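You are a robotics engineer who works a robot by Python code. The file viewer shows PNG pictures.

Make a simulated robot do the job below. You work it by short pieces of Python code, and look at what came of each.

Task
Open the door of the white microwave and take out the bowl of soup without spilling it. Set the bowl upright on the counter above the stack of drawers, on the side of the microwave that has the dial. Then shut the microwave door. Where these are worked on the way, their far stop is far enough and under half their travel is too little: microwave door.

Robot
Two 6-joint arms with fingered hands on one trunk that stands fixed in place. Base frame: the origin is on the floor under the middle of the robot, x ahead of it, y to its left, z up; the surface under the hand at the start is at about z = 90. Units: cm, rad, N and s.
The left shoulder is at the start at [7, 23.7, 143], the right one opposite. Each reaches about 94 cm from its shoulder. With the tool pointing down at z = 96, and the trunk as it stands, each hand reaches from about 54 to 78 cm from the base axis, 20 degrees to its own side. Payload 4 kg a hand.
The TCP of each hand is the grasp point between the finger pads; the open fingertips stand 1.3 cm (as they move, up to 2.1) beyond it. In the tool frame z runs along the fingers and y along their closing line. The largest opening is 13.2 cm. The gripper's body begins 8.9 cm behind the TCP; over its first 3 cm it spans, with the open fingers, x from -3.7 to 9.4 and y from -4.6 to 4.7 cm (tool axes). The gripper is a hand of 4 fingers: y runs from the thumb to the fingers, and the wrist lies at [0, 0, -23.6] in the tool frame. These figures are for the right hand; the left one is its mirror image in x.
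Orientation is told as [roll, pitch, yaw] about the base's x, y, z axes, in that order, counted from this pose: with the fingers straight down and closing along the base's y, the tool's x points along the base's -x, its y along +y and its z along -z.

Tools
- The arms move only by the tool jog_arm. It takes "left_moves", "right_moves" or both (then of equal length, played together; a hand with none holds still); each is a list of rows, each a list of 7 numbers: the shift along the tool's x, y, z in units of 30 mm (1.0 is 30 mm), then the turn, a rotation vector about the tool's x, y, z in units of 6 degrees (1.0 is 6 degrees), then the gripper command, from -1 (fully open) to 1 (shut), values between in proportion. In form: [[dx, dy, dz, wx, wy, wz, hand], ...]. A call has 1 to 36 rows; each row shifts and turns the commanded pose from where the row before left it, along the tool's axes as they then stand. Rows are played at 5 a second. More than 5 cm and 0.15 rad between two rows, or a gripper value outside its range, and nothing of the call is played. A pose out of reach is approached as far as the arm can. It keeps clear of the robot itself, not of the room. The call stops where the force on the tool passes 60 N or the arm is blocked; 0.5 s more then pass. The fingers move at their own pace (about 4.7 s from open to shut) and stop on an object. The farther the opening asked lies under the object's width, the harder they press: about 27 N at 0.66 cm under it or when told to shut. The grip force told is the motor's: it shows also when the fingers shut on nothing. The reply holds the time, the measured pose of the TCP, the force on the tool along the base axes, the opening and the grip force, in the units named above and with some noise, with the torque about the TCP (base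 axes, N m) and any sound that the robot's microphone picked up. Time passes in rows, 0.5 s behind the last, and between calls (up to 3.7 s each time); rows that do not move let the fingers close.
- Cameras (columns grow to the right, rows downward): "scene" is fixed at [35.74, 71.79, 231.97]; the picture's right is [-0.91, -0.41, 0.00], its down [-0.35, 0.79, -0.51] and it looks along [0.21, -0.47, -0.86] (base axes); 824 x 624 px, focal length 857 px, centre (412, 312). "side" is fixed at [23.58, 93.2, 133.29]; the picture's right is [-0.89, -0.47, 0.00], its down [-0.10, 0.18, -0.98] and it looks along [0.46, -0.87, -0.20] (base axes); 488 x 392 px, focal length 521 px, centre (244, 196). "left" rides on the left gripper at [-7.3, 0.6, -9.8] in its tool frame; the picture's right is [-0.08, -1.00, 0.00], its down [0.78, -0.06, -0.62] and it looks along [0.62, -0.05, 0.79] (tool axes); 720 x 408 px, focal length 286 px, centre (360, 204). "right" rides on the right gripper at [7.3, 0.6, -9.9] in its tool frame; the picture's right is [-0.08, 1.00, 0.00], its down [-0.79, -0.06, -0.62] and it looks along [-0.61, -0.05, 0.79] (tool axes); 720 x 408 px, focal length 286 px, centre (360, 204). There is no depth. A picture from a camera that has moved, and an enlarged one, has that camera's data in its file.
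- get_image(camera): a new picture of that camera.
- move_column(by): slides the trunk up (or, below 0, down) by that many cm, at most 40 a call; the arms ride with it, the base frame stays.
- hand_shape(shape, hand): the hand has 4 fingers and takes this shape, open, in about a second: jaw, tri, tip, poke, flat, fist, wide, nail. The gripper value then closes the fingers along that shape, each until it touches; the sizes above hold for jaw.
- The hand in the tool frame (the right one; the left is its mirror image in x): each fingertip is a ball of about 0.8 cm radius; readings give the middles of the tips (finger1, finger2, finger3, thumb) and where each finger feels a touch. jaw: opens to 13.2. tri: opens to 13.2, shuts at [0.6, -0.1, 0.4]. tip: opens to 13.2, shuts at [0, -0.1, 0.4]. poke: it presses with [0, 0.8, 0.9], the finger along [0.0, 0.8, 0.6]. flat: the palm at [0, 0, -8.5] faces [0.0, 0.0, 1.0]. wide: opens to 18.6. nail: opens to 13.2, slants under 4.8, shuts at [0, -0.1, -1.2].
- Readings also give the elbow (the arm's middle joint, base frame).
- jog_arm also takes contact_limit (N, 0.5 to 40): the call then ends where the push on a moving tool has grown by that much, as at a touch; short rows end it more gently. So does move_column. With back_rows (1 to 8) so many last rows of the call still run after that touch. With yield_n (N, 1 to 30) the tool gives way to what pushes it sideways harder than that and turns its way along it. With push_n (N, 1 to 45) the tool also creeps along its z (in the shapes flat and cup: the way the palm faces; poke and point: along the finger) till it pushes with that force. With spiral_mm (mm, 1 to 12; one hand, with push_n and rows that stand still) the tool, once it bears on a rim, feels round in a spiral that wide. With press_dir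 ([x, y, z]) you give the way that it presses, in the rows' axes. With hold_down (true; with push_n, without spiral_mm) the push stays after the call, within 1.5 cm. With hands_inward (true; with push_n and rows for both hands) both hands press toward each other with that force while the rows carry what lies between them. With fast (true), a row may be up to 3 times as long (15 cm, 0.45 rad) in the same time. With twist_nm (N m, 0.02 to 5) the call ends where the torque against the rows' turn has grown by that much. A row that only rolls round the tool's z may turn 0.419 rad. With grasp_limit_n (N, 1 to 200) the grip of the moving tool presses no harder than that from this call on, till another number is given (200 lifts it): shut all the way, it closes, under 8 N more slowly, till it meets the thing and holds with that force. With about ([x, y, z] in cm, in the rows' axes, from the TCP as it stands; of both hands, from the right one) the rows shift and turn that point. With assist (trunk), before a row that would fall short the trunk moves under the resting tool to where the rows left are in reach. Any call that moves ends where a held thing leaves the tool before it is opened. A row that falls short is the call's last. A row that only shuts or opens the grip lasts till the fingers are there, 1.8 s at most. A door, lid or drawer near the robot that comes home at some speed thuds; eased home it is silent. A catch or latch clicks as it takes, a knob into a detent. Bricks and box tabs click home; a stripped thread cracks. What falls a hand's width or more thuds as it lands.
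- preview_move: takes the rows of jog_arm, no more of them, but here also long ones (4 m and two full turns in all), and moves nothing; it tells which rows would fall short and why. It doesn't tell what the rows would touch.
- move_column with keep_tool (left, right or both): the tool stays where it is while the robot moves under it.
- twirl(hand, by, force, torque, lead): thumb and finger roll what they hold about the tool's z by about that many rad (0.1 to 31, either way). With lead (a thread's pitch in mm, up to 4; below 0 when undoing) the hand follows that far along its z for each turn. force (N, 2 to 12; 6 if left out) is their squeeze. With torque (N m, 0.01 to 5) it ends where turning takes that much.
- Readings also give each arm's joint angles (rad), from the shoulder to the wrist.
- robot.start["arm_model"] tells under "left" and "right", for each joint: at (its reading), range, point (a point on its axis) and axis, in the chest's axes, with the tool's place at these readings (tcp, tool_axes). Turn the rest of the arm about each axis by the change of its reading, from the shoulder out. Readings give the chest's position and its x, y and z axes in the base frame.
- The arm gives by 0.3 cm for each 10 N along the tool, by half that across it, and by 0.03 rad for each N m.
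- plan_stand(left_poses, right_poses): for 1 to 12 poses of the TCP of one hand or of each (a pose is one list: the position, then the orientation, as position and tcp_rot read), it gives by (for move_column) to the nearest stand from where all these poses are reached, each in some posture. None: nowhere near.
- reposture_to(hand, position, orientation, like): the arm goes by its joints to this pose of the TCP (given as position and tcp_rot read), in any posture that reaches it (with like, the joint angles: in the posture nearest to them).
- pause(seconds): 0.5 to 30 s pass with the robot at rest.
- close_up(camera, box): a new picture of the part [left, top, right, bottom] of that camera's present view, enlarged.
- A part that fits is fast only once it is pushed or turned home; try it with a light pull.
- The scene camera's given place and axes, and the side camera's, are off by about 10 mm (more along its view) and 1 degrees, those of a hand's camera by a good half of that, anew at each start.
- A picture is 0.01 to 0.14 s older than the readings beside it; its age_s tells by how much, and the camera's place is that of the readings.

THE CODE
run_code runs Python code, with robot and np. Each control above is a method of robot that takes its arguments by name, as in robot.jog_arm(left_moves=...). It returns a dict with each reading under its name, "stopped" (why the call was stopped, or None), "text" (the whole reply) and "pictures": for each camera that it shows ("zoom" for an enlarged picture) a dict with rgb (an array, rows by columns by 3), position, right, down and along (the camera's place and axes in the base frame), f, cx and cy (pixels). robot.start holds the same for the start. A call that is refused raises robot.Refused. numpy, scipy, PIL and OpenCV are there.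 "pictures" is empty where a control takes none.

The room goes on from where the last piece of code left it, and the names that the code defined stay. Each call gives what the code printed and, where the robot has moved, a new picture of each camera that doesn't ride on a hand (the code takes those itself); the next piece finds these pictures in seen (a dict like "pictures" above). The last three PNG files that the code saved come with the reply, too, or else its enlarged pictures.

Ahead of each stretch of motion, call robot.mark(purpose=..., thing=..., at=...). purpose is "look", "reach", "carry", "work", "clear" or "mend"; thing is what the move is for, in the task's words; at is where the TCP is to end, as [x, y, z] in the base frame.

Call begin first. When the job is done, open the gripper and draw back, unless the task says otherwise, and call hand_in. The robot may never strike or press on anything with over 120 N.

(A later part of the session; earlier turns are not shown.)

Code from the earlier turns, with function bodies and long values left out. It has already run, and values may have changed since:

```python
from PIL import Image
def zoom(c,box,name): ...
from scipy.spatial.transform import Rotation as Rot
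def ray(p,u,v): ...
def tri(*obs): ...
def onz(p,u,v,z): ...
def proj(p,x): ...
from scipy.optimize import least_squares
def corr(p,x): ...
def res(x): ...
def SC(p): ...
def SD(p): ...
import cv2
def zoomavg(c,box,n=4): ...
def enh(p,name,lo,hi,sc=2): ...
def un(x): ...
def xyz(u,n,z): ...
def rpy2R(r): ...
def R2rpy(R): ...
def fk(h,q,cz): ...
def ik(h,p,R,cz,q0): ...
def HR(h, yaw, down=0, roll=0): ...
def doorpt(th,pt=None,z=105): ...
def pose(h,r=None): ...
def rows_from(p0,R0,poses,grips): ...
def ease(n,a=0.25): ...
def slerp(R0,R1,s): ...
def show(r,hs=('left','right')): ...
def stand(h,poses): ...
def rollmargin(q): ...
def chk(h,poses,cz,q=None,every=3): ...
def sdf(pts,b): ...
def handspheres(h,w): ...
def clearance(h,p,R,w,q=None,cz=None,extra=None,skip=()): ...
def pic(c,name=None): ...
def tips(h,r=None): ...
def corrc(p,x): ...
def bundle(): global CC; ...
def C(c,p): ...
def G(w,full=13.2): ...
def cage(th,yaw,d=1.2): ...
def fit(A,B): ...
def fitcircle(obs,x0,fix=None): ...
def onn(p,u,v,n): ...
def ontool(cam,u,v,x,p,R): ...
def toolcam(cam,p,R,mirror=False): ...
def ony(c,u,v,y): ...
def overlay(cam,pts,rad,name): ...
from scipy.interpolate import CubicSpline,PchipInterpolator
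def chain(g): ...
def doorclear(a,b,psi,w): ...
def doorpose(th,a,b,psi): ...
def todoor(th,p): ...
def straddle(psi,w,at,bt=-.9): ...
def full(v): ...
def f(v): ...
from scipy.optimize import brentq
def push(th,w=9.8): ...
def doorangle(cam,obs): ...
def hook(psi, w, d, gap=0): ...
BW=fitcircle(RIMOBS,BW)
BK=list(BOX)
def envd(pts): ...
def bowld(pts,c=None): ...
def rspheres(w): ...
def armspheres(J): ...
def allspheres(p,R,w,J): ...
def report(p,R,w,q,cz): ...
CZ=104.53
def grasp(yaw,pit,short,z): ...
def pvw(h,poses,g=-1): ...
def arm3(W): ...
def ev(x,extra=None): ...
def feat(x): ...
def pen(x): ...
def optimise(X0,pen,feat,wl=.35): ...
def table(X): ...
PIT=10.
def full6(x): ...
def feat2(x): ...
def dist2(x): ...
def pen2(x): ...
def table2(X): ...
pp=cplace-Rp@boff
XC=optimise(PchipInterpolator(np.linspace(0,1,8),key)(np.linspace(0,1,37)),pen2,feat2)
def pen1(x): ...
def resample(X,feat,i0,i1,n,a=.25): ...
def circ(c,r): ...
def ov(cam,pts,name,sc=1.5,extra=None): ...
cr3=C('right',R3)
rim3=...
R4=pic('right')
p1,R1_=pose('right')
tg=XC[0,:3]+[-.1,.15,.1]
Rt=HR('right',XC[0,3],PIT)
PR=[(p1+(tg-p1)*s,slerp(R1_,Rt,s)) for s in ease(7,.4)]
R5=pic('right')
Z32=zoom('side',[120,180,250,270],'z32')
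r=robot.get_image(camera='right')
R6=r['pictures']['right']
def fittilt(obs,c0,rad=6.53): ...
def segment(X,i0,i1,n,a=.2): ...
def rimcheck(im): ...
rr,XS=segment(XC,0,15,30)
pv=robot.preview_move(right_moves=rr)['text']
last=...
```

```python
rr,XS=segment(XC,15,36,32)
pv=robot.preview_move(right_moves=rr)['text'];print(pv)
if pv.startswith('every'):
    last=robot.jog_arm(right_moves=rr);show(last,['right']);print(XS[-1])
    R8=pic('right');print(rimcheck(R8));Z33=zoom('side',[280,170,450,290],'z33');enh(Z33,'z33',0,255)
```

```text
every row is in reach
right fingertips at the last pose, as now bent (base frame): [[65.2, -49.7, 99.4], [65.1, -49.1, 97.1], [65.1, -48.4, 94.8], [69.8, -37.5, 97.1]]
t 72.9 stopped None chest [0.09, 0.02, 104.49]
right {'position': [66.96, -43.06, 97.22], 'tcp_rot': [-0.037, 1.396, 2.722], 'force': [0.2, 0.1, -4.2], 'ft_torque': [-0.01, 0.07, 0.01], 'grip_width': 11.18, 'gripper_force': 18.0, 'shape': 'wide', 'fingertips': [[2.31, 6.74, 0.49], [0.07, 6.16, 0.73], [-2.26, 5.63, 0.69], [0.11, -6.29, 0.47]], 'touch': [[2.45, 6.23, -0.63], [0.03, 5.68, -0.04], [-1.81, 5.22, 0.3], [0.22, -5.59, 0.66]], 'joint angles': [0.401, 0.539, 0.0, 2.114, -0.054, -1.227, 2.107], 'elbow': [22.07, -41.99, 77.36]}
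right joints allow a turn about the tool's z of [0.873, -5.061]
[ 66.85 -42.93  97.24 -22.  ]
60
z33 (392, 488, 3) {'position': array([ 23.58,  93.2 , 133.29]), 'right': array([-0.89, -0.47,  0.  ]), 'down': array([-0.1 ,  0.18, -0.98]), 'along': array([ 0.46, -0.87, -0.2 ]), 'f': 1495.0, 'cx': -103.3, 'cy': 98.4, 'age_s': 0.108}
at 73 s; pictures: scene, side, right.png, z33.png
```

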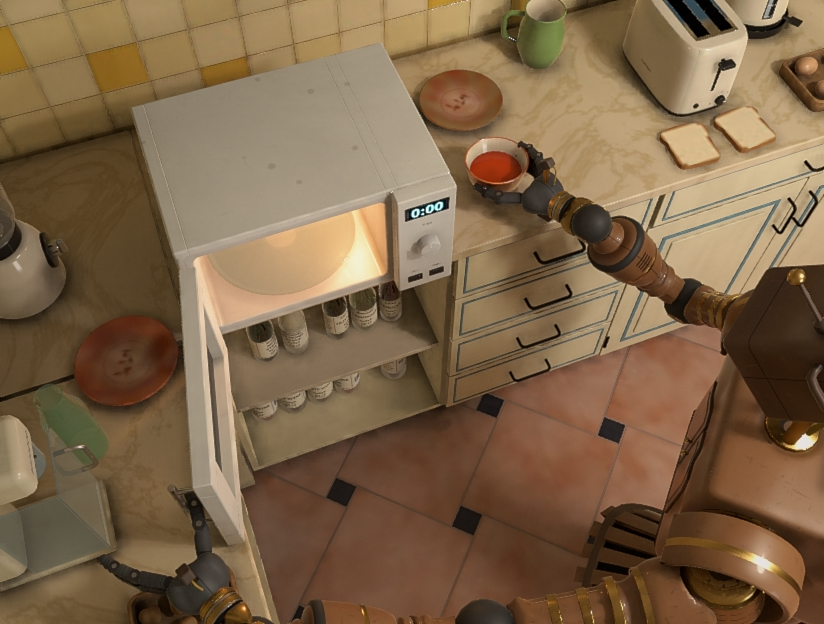

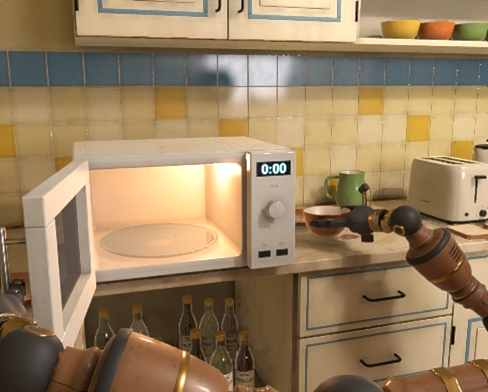

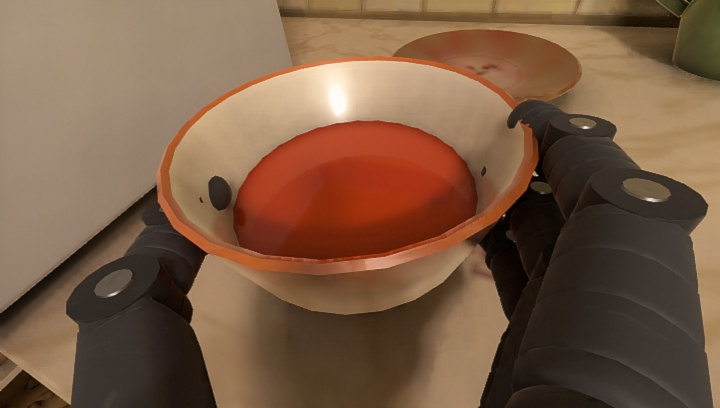

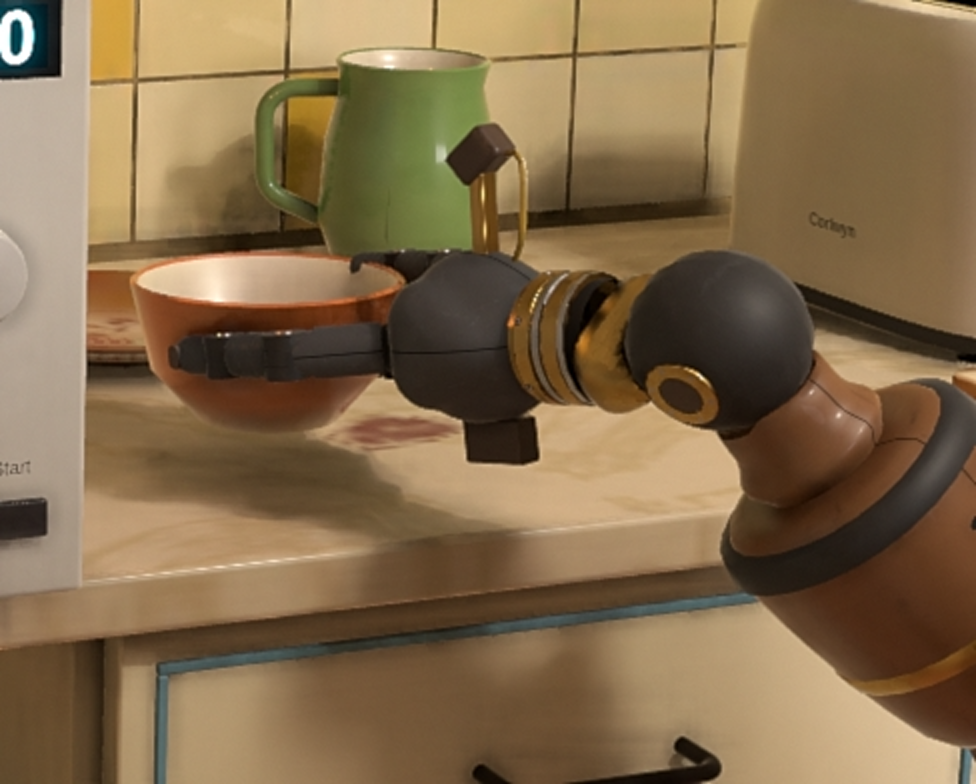

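```python
p1,R1_=pose('right');Rt=HR('right',-22,9.3)
zs=p1[2]-np.cumsum([.25,.45,.5,.45,.35,.25,.2,.15,.15,.15,.15,.15,.15,.15,.15])
PR=[(np.r_[p1[:2],z],slerp(R1_,Rt,min(1,(i+1)/6))) for i,z in enumerate(zs)]
last=robot.jog_arm(right_moves=rows_from(p1,R1_,PR,1),contact_limit=4.5);show(last,['right'])
R9=pic('right');print(rimcheck(R9));Z34=zoom('side',[280,170,450,290],'z34');enh(Z34,'z34',0,255)
```

```text
t 76.1 stopped stopped in row 14 (right hand): the force on the tool changed by as much as was asked; the commanded pose now lies on the row's line, as far along as the tool got chest [0.06, 0.04, 104.49]
right {'position': [66.81, -43.05, 94.17], 'tcp_rot': [0.002, 1.415, 2.761], 'force': [0.2, -1.0, -1.3], 'ft_torque': [0.11, -0.03, -0.01], 'grip_width': 10.81, 'gripper_force': 18.2, 'shape': 'wide', 'fingertips': [[2.28, 6.56, 0.41], [-0.07, 6.05, 0.64], [-2.36, 5.44, 0.72], [-0.04, -6.3, 0.36]], 'touch': [[2.41, 6.22, -0.34], [0.07, 5.53, 0.12], [-1.88, 5.19, 0.29], [0.18, -5.63, 0.51]], 'joint angles': [0.323, 0.524, 0.0, 2.103, -0.112, -1.138, 2.14], 'elbow': [19.92, -41.62, 76.09]}
right joints allow a turn about the tool's z of [0.873, -5.061]
stopped in row 14 (right hand) the force on the tool changed by as much as was asked; the commanded pose now lies on the row's line, as far along as the tool got
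56
z34 (392, 488, 3) {'position': array([ 23.58,  93.2 , 133.29]), 'right': array([-0.89, -0.47,  0.  ]), 'down': array([-0.1 ,  0.18, -0.98]), 'along': array([ 0.46, -0.87, -0.2 ]), 'f': 1495.0, 'cx': -103.3, 'cy': 98.4, 'age_s': 0.118}
at 76 s; pictures: scene, side, right.png, z34.png
```

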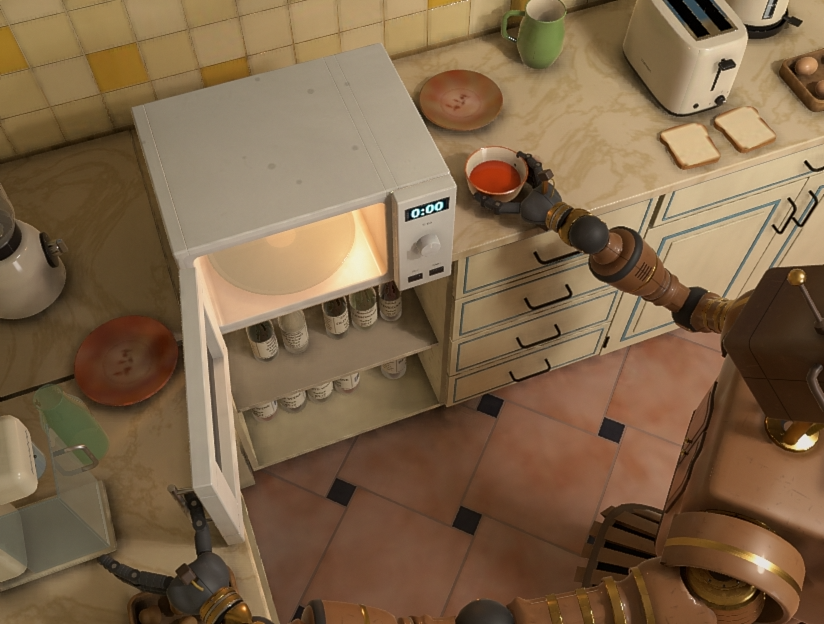

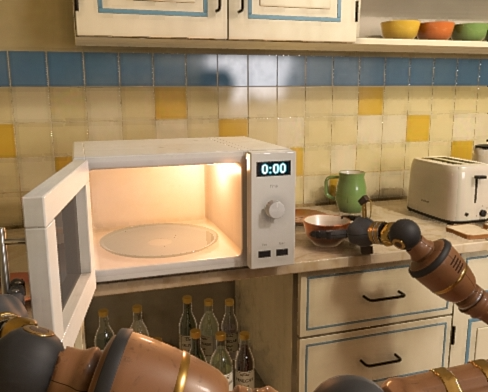

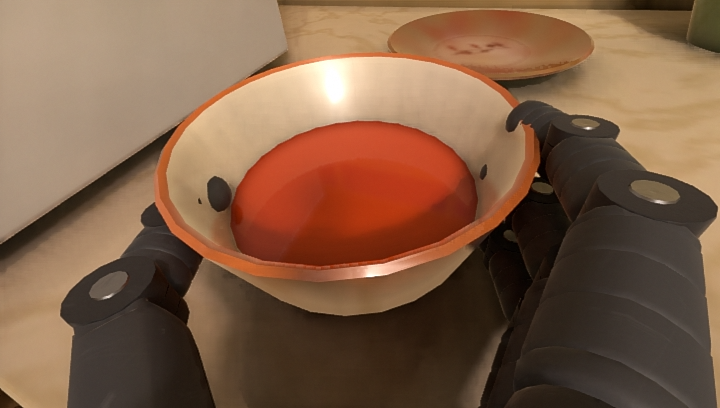

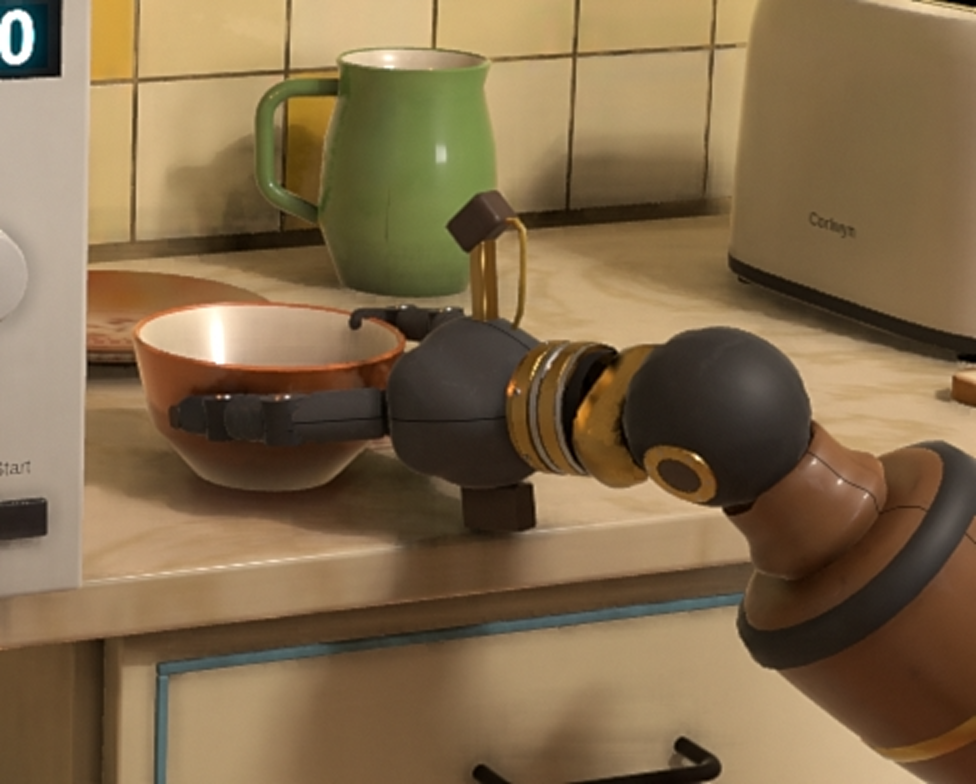

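```python
p1,R1_=pose('right');dh=HR('right',-22)[:,2];cb=p1+R1_@np.array([2.7,-.1,1.2])
PR=[(p1,R1_)]*7;GR=[G(w,18.6) for w in(11.3,11.9,12.5,13.1,13.7,14.3,14.9)]
Rt=HR('right',-22,18)
for i,s in enumerate(ease(14,.35)):
    PR.append((p1-12*s*dh+[0,0,7*(.35*s+.65*s*s)],slerp(R1_,Rt,s)));GR.append(G(min(16.5,15.5+.5*i),18.6))
chk('right',PR[7:],CZ,every=4)
for (p,R),g in list(zip(PR,GR))[6::2]:
    s=rspheres(9.3*(1-g)-.6);print(round((bowld(s[:,:3]@R.T+p,cb)-s[:,3]).min(),2),end=' ')
rr=rows_from(p1,R1_,PR,GR)
pv=robot.preview_move(right_moves=rr)['text'];print(pv)
if pv.startswith('every'):
    robot.mark(purpose='clear',thing='bowl of soup',at=[float(v) for v in PR[-1][0]])
    last=robot.jog_arm(right_moves=rr);show(last)
    R10=pic('right');L6=pic('left');Z35=zoom('scene',[20,240,340,600],'z35')
```

```text
0 [ 66.64 -42.98  94.21] [ 0.32  0.53  0.    2.11 -0.11 -1.14  2.14] e 0.0 dq 0.01 rm 0.69 elbow [ 19.57 -41.74  76.14]
4 [ 63.37 -41.66  95.36] [ 0.3   0.57  0.    2.23 -0.06 -1.29  2.15] e 0.0 dq 0.05 rm 0.73 elbow [ 18.97 -42.95  76.67]
8 [ 59.12 -39.94  98.04] [ 0.35  0.62  0.    2.38  0.03 -1.53  2.16] e 0.0 dq 0.06 rm 0.79 elbow [ 19.85 -44.44  78.18]
12 [ 55.85 -38.62 100.99] [ 0.45  0.63  0.    2.47  0.11 -1.74  2.15] e 0.0 dq 0.04 rm 0.84 elbow [ 22.37 -44.86  79.92]
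13 [ 55.68 -38.55 101.17] [ 0.46  0.63  0.    2.47  0.11 -1.76  2.14] e 0.0 dq 0.01 rm 0.84 elbow [ 22.55 -44.84  80.02]
0.47 1.2 2.26 3.55 5.07 7.08 8.98 9.72 every row is in reach
right fingertips at the last pose, as now bent (base frame): [[54.3, -45.0, 103.4], [54.0, -44.3, 101.1], [53.7, -43.5, 98.9], [58.5, -32.7, 101.1]]
t 82.6 stopped None chest [0.04, 0.06, 104.49]
left {'position': [88.02, 51.45, 105.14], 'tcp_rot': [1.241, -1.561, -1.585], 'force': [-1.3, -1.3, 0.0], 'ft_torque': [0.0, -0.03, -0.01], 'grip_width': 13.18, 'gripper_force': 0.0, 'shape': 'jaw', 'fingertips': [[-2.33, 7.53, 0.62], [-0.01, 7.38, 0.53], [2.33, 7.41, 0.63], [-0.01, -7.62, 0.4]], 'touch': [None, None, None, [0.03, -6.23, -1.14]], 'joint angles': [1.237, 0.574, 0.0, 0.6, 1.484, -0.878, 0.407], 'elbow': [36.35, 43.31, 97.45]}
right {'position': [55.79, -38.46, 101.29], 'tcp_rot': [0.009, 1.253, 2.764], 'force': [0.1, -0.5, 0.3], 'ft_torque': [0.03, -0.01, 0.01], 'grip_width': 16.36, 'gripper_force': 0.1, 'shape': 'wide', 'fingertips': [[2.29, 8.95, -0.47], [0.03, 9.0, -0.51], [-2.29, 9.0, -0.58], [0.06, -9.18, -0.69]], 'joint angles': [0.476, 0.595, 0.0, 2.47, 0.084, -1.777, 2.107], 'elbow': [23.43, -43.55, 79.61]}
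right joints allow a turn about the tool's z of [0.873, -5.061]
z35 (624, 824, 3) {'position': array([ 35.74,  71.79, 231.97]), 'right': array([-0.91, -0.41,  0.  ]), 'down': array([-0.35,  0.79, -0.51]), 'along': array([ 0.21, -0.47, -0.86]), 'f': 1485.8, 'cx': 714.1, 'cy': 124.8, 'age_s': 0.13}
at 83 s; pictures: scene, side, right.png, left.png, z35.png
```

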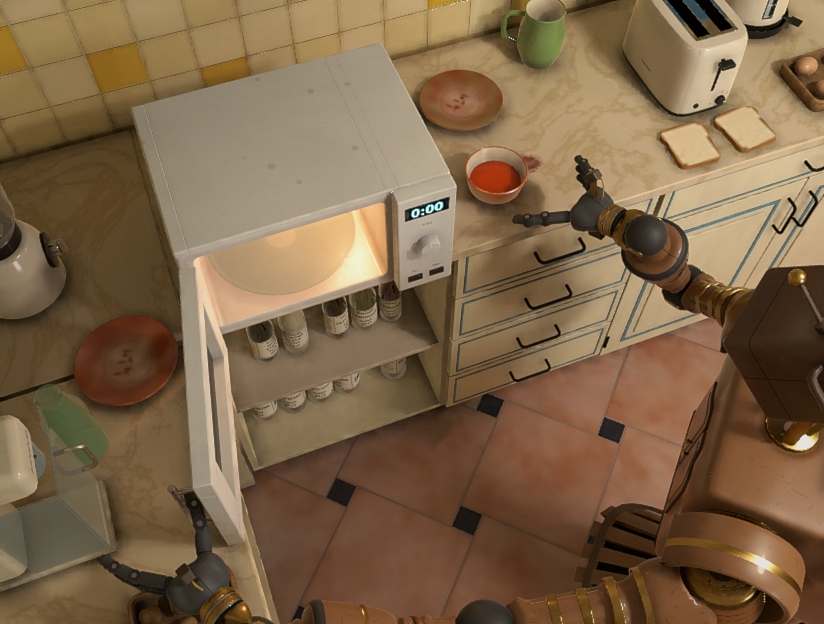

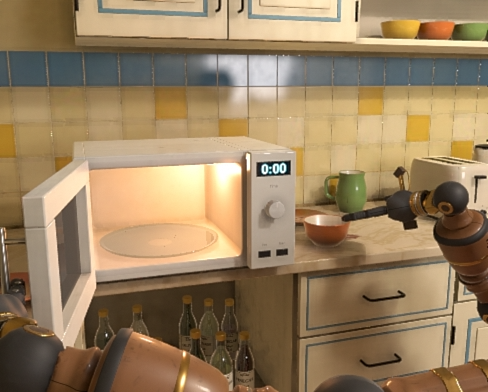

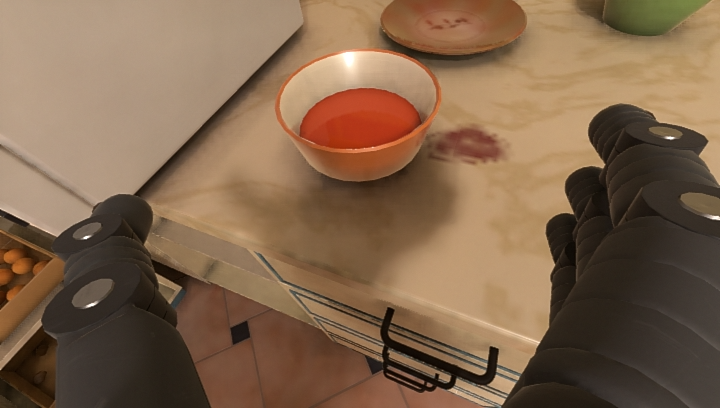

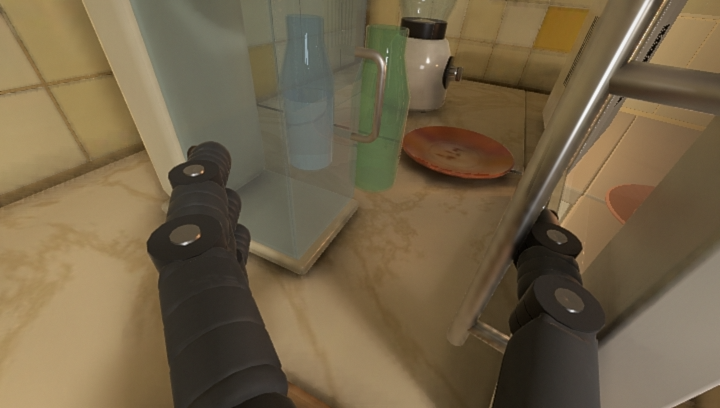

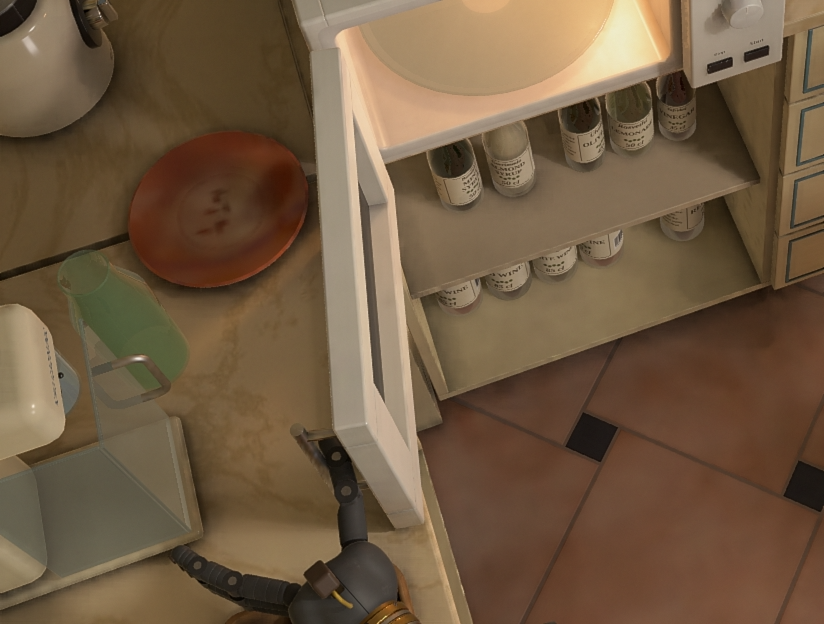

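```python
TH=100.1;p0,R0_=pose('left');yaw=np.degrees(np.arctan2(R0_[1,2],R0_[0,2]))
x0=np.r_[todoor(TH,p0),yaw-45+TH,13.2];print(x0,[d.min() for d in doorclear(*x0)],todoor(TH,tips('left')[3]))
gpsi=PchipInterpolator([-3,0,25,45,62,77,90,TH],[-103,-100,-75,-54,-33,-10,14,x0[2]])
gw=PchipInterpolator([-3,15,25,90,TH],[3.4,3.4,4,11.8,13.2])
gat=PchipInterpolator([-3,0,25,50,80,TH],[.3,.3,1.2,2.4,3.2,todoor(TH,tips('left')[3])[0]])
def shut(th):
    psi,w=float(gpsi(th)),float(gw(th));at=float(gat(th))
    bt=brentq(lambda bt:doorclear(*straddle(psi,w,at,bt))[0].min()+.05,2.7,8);return straddle(psi,w,at,bt)
q=last['left_joint angles']
for th in(TH,95,90,80,70,60,50,40,30,20,10,5,0):
    x=shut(th);p,R=doorpose(th,*x[:3]);q,e=ik('left',p,R,CZ,q);dd,db=doorclear(*x)
    s=rspheres(x[3]);s[:,0]*=-1;D=(envd(s[:,:3]@R.T+p)-s[:,3:]).min(0)
    print(th,x,int(dd.argmin()),round(db.min(),2),p,q,round(e,2),round(rollmargin(q),3),'dial',round(D[BK.index('dial')],1))
```

```text
[-0.06 11.84 35.39 13.2 ] [np.float64(0.8426839302398188), np.float64(-0.33339782734612555)] [4.68 5.86]
100.1 [-0.02 10.86 35.39 13.2 ] 13 0.61 [ 87.24  50.86 105.  ] [ 1.17  0.58  0.    0.71  1.48 -0.87  0.48] 0.0 0.968 dial 56.0
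95 [ 0.9  10.71 24.26 12.48] 14 0.9 [ 84.65  48.62 105.  ] [ 1.09  0.61  0.    0.84  1.55 -0.95  0.52] 0.0 0.984 dial 53.7
90 [ 1.76 10.39 14.   11.8 ] 15 1.2 [ 82.24  46.16 105.  ] [ 1.02  0.64  0.    0.96  1.61 -1.01  0.56] 0.0 0.988 dial 51.4
80 [ 3.32  9.63 -4.83 10.46] 16 1.44 [ 78.1   40.78 105.  ] [ 0.9   0.66  0.    1.16  1.7  -1.08  0.63] 0.0 0.988 dial 46.6
70 [  4.52   8.69 -21.31   9.1 ] 19 1.33 [ 74.8   34.92 105.  ] [ 0.82  0.65  0.    1.34  1.74 -1.1   0.71] 0.0 0.96 dial 41.6
60 [  5.16   7.57 -35.7    7.76] 19 1.18 [ 72.22  28.69 105.  ] [ 0.75  0.6   0.    1.5   1.7  -1.1   0.8 ] 0.0 0.893 dial 36.1
50 [  5.26   6.51 -48.21   6.5 ] 19 1.05 [ 70.43  22.29 105.  ] [ 0.72  0.5   0.    1.64  1.58 -1.1   0.91] 0.0 0.783 dial 30.5
40 [  4.87   5.6  -59.52   5.36] 19 1.07 [ 69.47  15.8  105.  ] [ 0.71  0.35  0.    1.73  1.41 -1.13  0.99] 0.0 0.628 dial 24.5
30 [  4.24   4.87 -69.9    4.4 ] 19 1.2 [ 69.53   9.31 105.  ] [ 0.72  0.15  0.    1.77  1.21 -1.18  1.02] 0.0 0.438 dial 18.4
20 [  3.6    4.27 -80.08   3.61] 19 1.28 [ 70.82   2.99 105.  ] [ 0.74 -0.04  0.    1.72  1.03 -1.21  0.99] 0.0 0.252 dial 12.1
10 [  3.15   3.92 -90.06   3.4 ] 9 1.31 [ 73.34  -2.75 105.  ] [ 0.79 -0.19  0.    1.6   0.91 -1.17  0.92] 0.0 0.118 dial 6.2
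5 [  3.01   4.14 -95.02   3.4 ] 9 1.18 [ 74.82  -5.08 105.  ] [ 0.83 -0.23  0.    1.52  0.88 -1.14  0.88] 0.0 0.079 dial 4.0
0 [   2.96    4.36 -100.      3.4 ] 9 1.02 [ 76.54  -7.24 105.  ] [ 0.87 -0.26  0.    1.42  0.87 -1.09  0.84] 0.0 0.055 dial 2.9
at 83 s; pictures: none, as the robot has not moved
```

```python
S_=ease(36,.28);ths=TH+(8-TH)*S_;off=x0-shut(TH)
PL=[];GL=[]
for i,th in enumerate(ths):
    x=shut(th)+off*max(0,1-(i+1)/5);PL.append(doorpose(th,*x[:3]));GL.append(G(x[3]))
rl=rows_from(p0,R0_,PL,GL);print(np.abs(np.diff(GL)).max()*6.6)
pv=robot.preview_move(left_moves=rl)['text'];print(pv)
if pv.startswith('every'):
    robot.mark(purpose='work',thing='microwave door',at=[float(v) for v in doorpose(0,*shut(0)[:3])[0]])
    last=robot.jog_arm(left_moves=rl);show(last,['left']);print(PL[-1][0])
    L7=pic('left');Z36=zoom('scene',[330,180,480,350],'z36')
```

```text
0.4380918231440765
every row is in reach
left fingertips at the last pose, as now bent (base frame): [[80.4, 0.2, 107.3], [80.3, 0.2, 105.0], [80.3, 0.1, 102.7], [67.9, -8.3, 105.0]]
t 90.3 stopped None chest [0.06, 0.06, 104.49]
left {'position': [74.01, -3.62, 104.99], 'tcp_rot': [-0.711, -1.567, -0.249], 'force': [0.2, -0.5, -0.2], 'ft_torque': [0.01, 0.02, 0.03], 'grip_width': 3.49, 'gripper_force': 0.1, 'shape': 'jaw', 'fingertips': [[-2.24, 2.39, 0.54], [0.01, 2.52, 0.52], [2.34, 2.5, 0.65], [0.06, -2.71, 0.34]], 'joint angles': [0.81, -0.204, 0.0, 1.566, 0.897, -1.164, 0.908], 'elbow': [34.58, 16.47, 82.31]}
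left joints allow a turn about the tool's z of [3.84, -2.094]
[ 73.9   -3.69 105.  ]
z36 (624, 824, 3) {'position': array([ 35.74,  71.79, 231.97]), 'right': array([-0.91, -0.41,  0.  ]), 'down': array([-0.35,  0.79, -0.51]), 'along': array([ 0.21, -0.47, -0.86]), 'f': 3146.5, 'cx': 437.7, 'cy': 484.5, 'age_s': 0.109}
at 90 s; pictures: scene, side, left.png, z36.png
```

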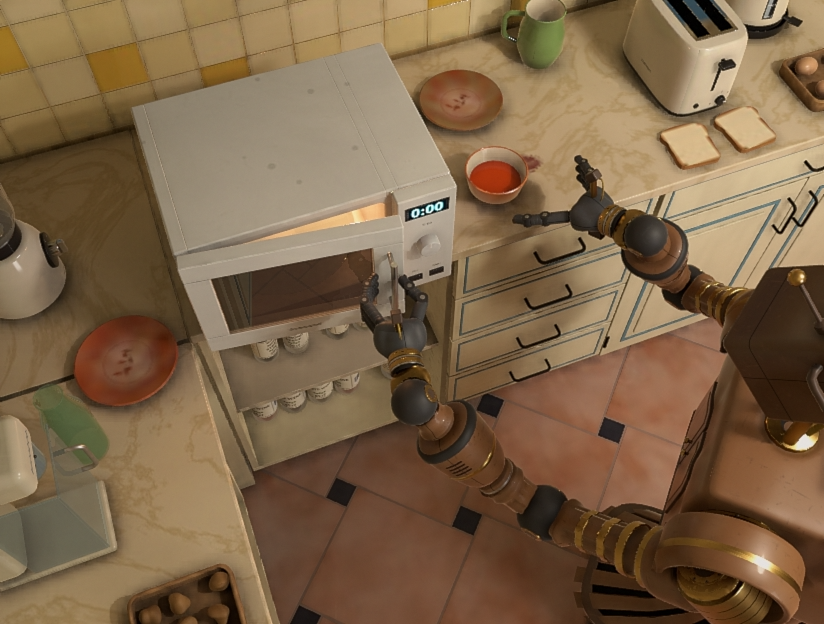

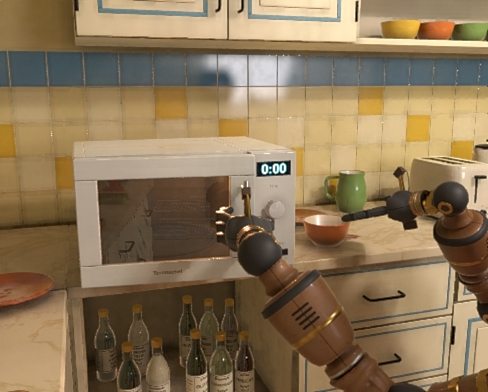

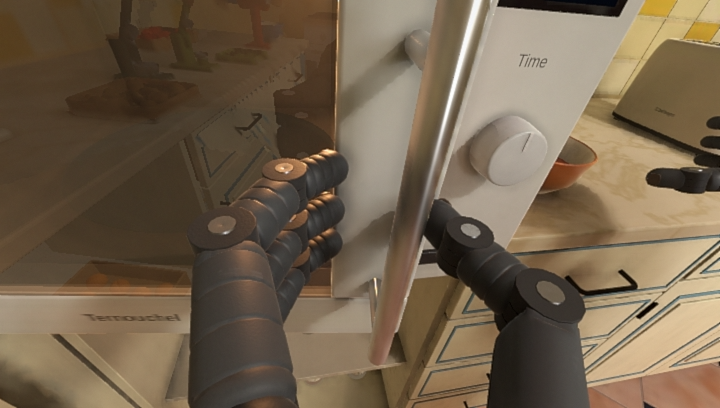

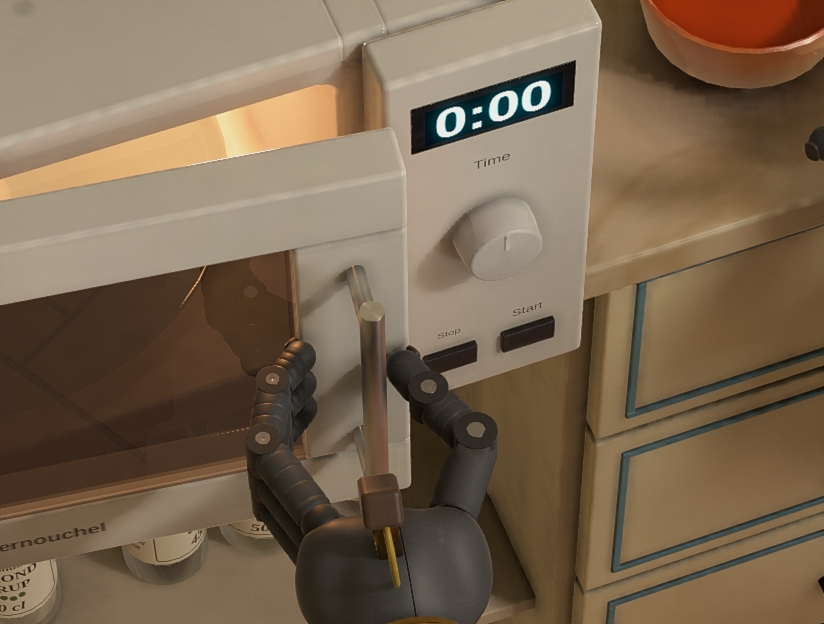

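```python
p0,R0_=pose('left')
ths=8-np.cumsum([.4,.7,.75,.75,.75,.75,.75,.7,.6,.5,.4,.35,.3,.3,.3,.3,.3,.3,.3])
PL=[doorpose(th,*shut(th)[:3]) for th in ths]
last=robot.jog_arm(left_moves=rows_from(p0,R0_,PL,G(3.4)),contact_limit=14);show(last,['left']);print(todoor(0,pose('left')[0]),ths[-1])
L8=pic('left');Z37=zoom('scene',[340,170,480,330],'z37')
```

```text
t 94.7 stopped stopped in row 19 (left hand): the force on the tool changed by as much as was asked; the commanded pose now lies on the row's line, as far along as the tool got chest [0.04, 0.08, 104.49]
left {'position': [76.49, -7.18, 105.07], 'tcp_rot': [2.559, -1.568, 2.776], 'force': [-5.4, 2.2, -0.1], 'ft_torque': [-0.01, 0.04, 0.07], 'grip_width': 3.4, 'gripper_force': 0.0, 'shape': 'jaw', 'fingertips': [[-2.26, 2.53, 0.48], [-0.06, 2.52, 0.57], [2.32, 2.51, 0.51], [0.06, -2.71, 0.34]], 'touch': [[-2.25, 2.45, 1.49], [0.16, 2.35, 1.48], [2.34, 2.4, 1.56], None], 'joint angles': [0.866, -0.271, 0.0, 1.429, 0.852, -1.087, 0.848], 'elbow': [35.42, 14.11, 84.49]}
left joints allow a turn about the tool's z of [3.84, -2.094]
heard click
stopped in row 19 (left hand) the force on the tool changed by as much as was asked; the commanded pose now lies on the row's line, as far along as the tool got
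[2.96 4.44] -1.5000000000000018
z37 (624, 824, 3) {'position': array([ 35.74,  71.79, 231.97]), 'right': array([-0.91, -0.41,  0.  ]), 'down': array([-0.35,  0.79, -0.51]), 'along': array([ 0.21, -0.47, -0.86]), 'f': 3343.1, 'cx': 419.8, 'cy': 553.8, 'age_s': 0.122}
at 95 s; pictures: scene, side, left.png, z37.png
```

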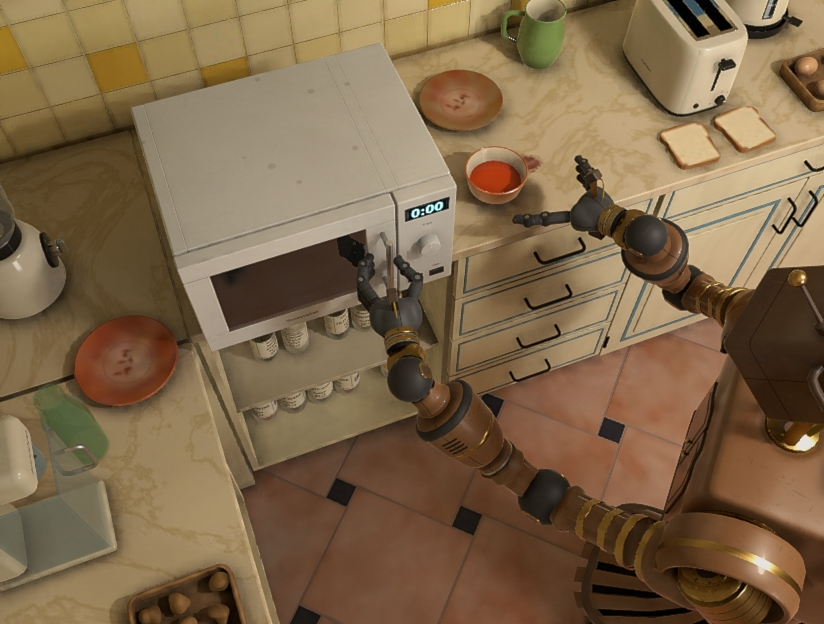

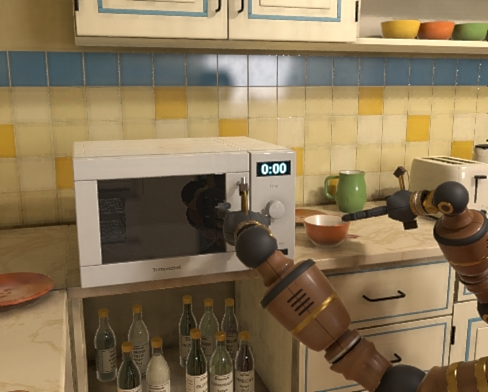

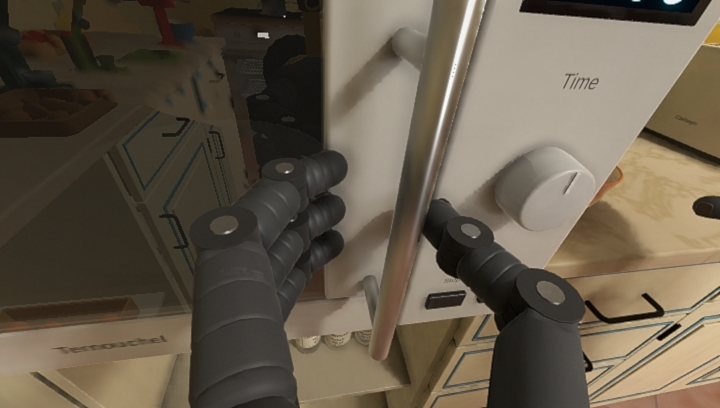

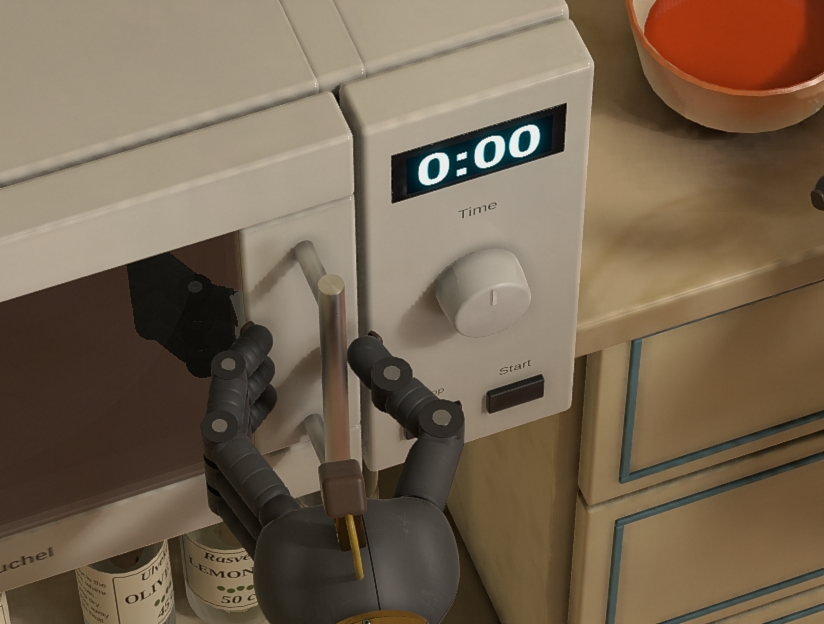

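```python
p0,R0_=pose('left');S_=ease(20,.3)
PL=[(p0-18*s*R0_[:,2],R0_) for s in S_];GL=[G(min(13.2,3.4+max(0,i-2)*.58)) for i in range(20)]
rl=rows_from(p0,R0_,PL,GL)
pv=robot.preview_move(left_moves=rl)['text'];print(pv)
if pv.startswith('every'):
    robot.mark(purpose='clear',thing='microwave door',at=[float(v) for v in PL[-1][0]])
    last=robot.jog_arm(left_moves=rl);show(last)
    Z38=zoom('scene',[340,170,480,330],'z38');Z39=zoom('scene',[400,60,700,320],'z39');Z40=zoom('side',[215,150,400,290],'z40')
```

```text
every row is in reach
left fingertips at the last pose, as now bent (base frame): [[68.6, 8.3, 107.3], [68.6, 8.3, 105.0], [68.6, 8.3, 102.7], [64.2, 5.5, 105.0]]
t 99.1 stopped None chest [0.01, -0.03, 104.42]
left {'position': [66.34, 7.35, 105.06], 'tcp_rot': [2.432, -1.568, 2.896], 'force': [0.8, 0.3, -0.1], 'ft_torque': [0.02, -0.01, -0.01], 'grip_width': 13.21, 'gripper_force': 0.0, 'shape': 'jaw', 'fingertips': [[-2.31, 7.4, 0.54], [-0.01, 7.39, 0.54], [2.33, 7.41, 0.43], [0.02, -7.52, 0.23]], 'joint angles': [0.658, 0.106, 0.0, 1.902, 1.133, -1.216, 1.094], 'elbow': [31.29, 27.19, 78.3]}
right {'position': [55.84, -38.43, 101.31], 'tcp_rot': [0.009, 1.251, 2.764], 'force': [-0.2, 0.3, -0.8], 'ft_torque': [0.01, 0.0, -0.01], 'grip_width': 16.36, 'gripper_force': 0.0, 'shape': 'wide', 'fingertips': [[2.29, 8.95, -0.47], [0.03, 9.0, -0.51], [-2.29, 9.0, -0.58], [0.06, -9.18, -0.69]], 'joint angles': [0.476, 0.593, 0.0, 2.47, 0.084, -1.777, 2.107], 'elbow': [23.43, -43.55, 79.61]}
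left joints allow a turn about the tool's z of [4.014, -1.92]
z38 (624, 824, 3) {'position': array([ 35.74,  71.79, 231.97]), 'right': array([-0.91, -0.41,  0.  ]), 'down': array([-0.35,  0.79, -0.51]), 'along': array([ 0.21, -0.47, -0.86]), 'f': 3343.1, 'cx': 419.8, 'cy': 553.8, 'age_s': 0.102}
z39 (624, 824, 3) {'position': array([ 35.74,  71.79, 231.97]), 'right': array([-0.91, -0.41,  0.  ]), 'down': array([-0.35,  0.79, -0.51]), 'along': array([ 0.21, -0.47, -0.86]), 'f': 2057.3, 'cx': 80.8, 'cy': 604.8, 'age_s': 0.102}
z40 (392, 488, 3) {'position': array([ 23.58,  93.2 , 133.29]), 'right': array([-0.89, -0.47,  0.  ]), 'down': array([-0.1 ,  0.18, -0.98]), 'along': array([ 0.46, -0.87, -0.2 ]), 'f': 1373.8, 'cx': 76.5, 'cy': 132.7, 'age_s': 0.117}
at 99 s; pictures: scene, side, z38.png, z39.png, z40.png
```

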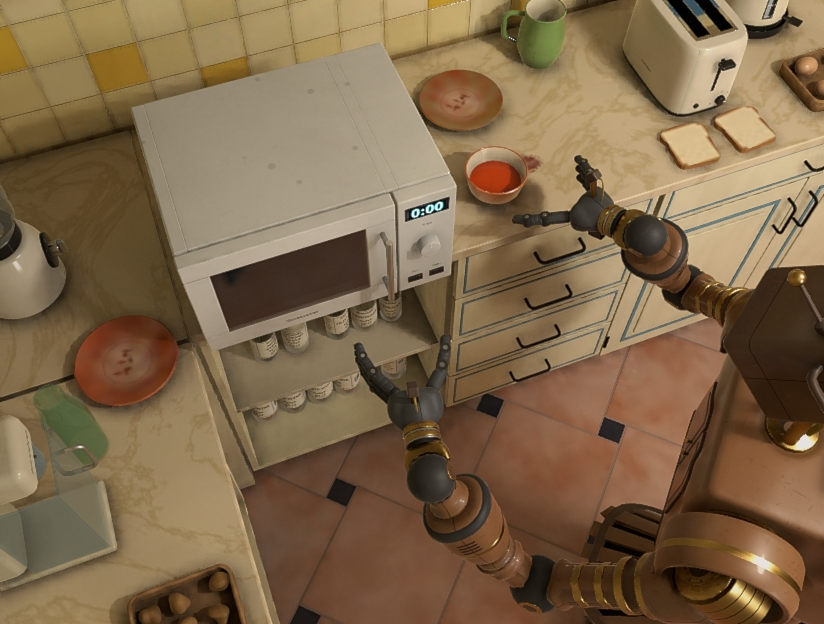

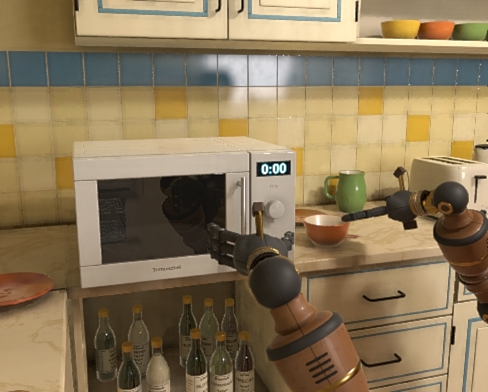

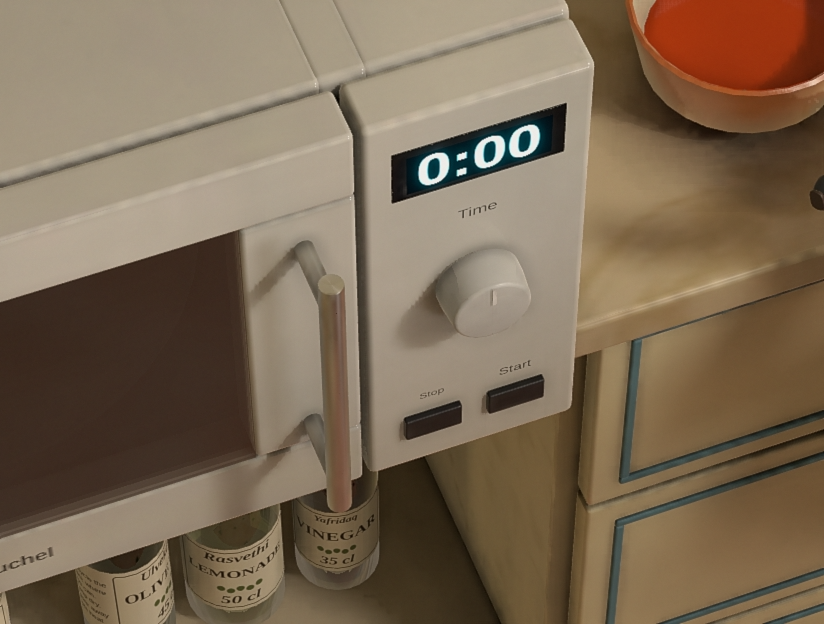

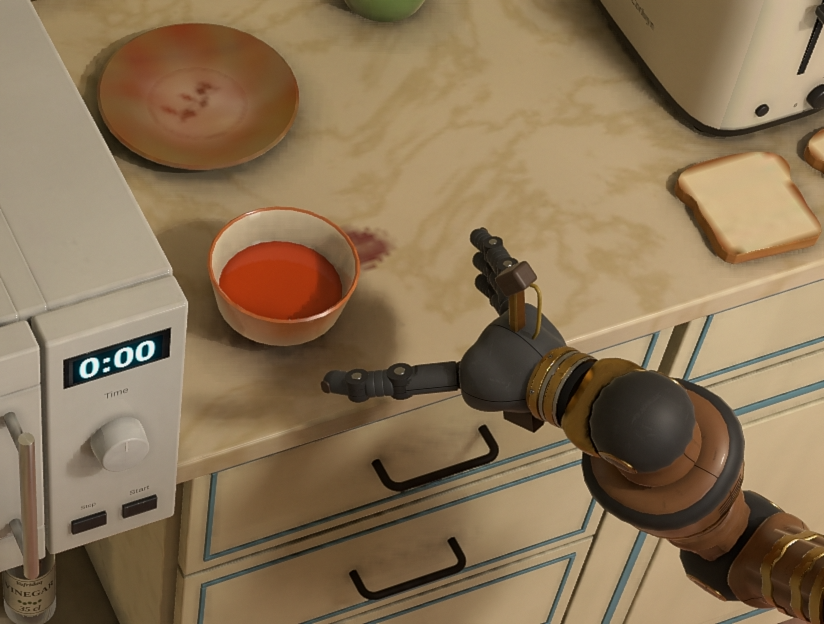

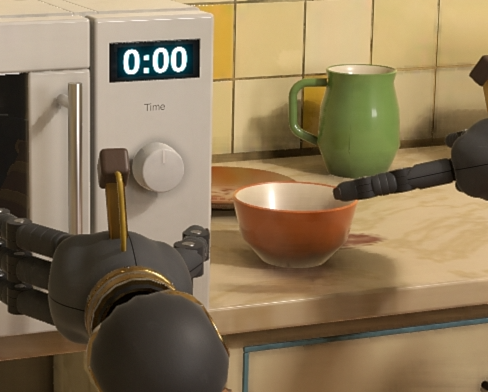

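Request:
hand_in()

```text
Handed in.
```

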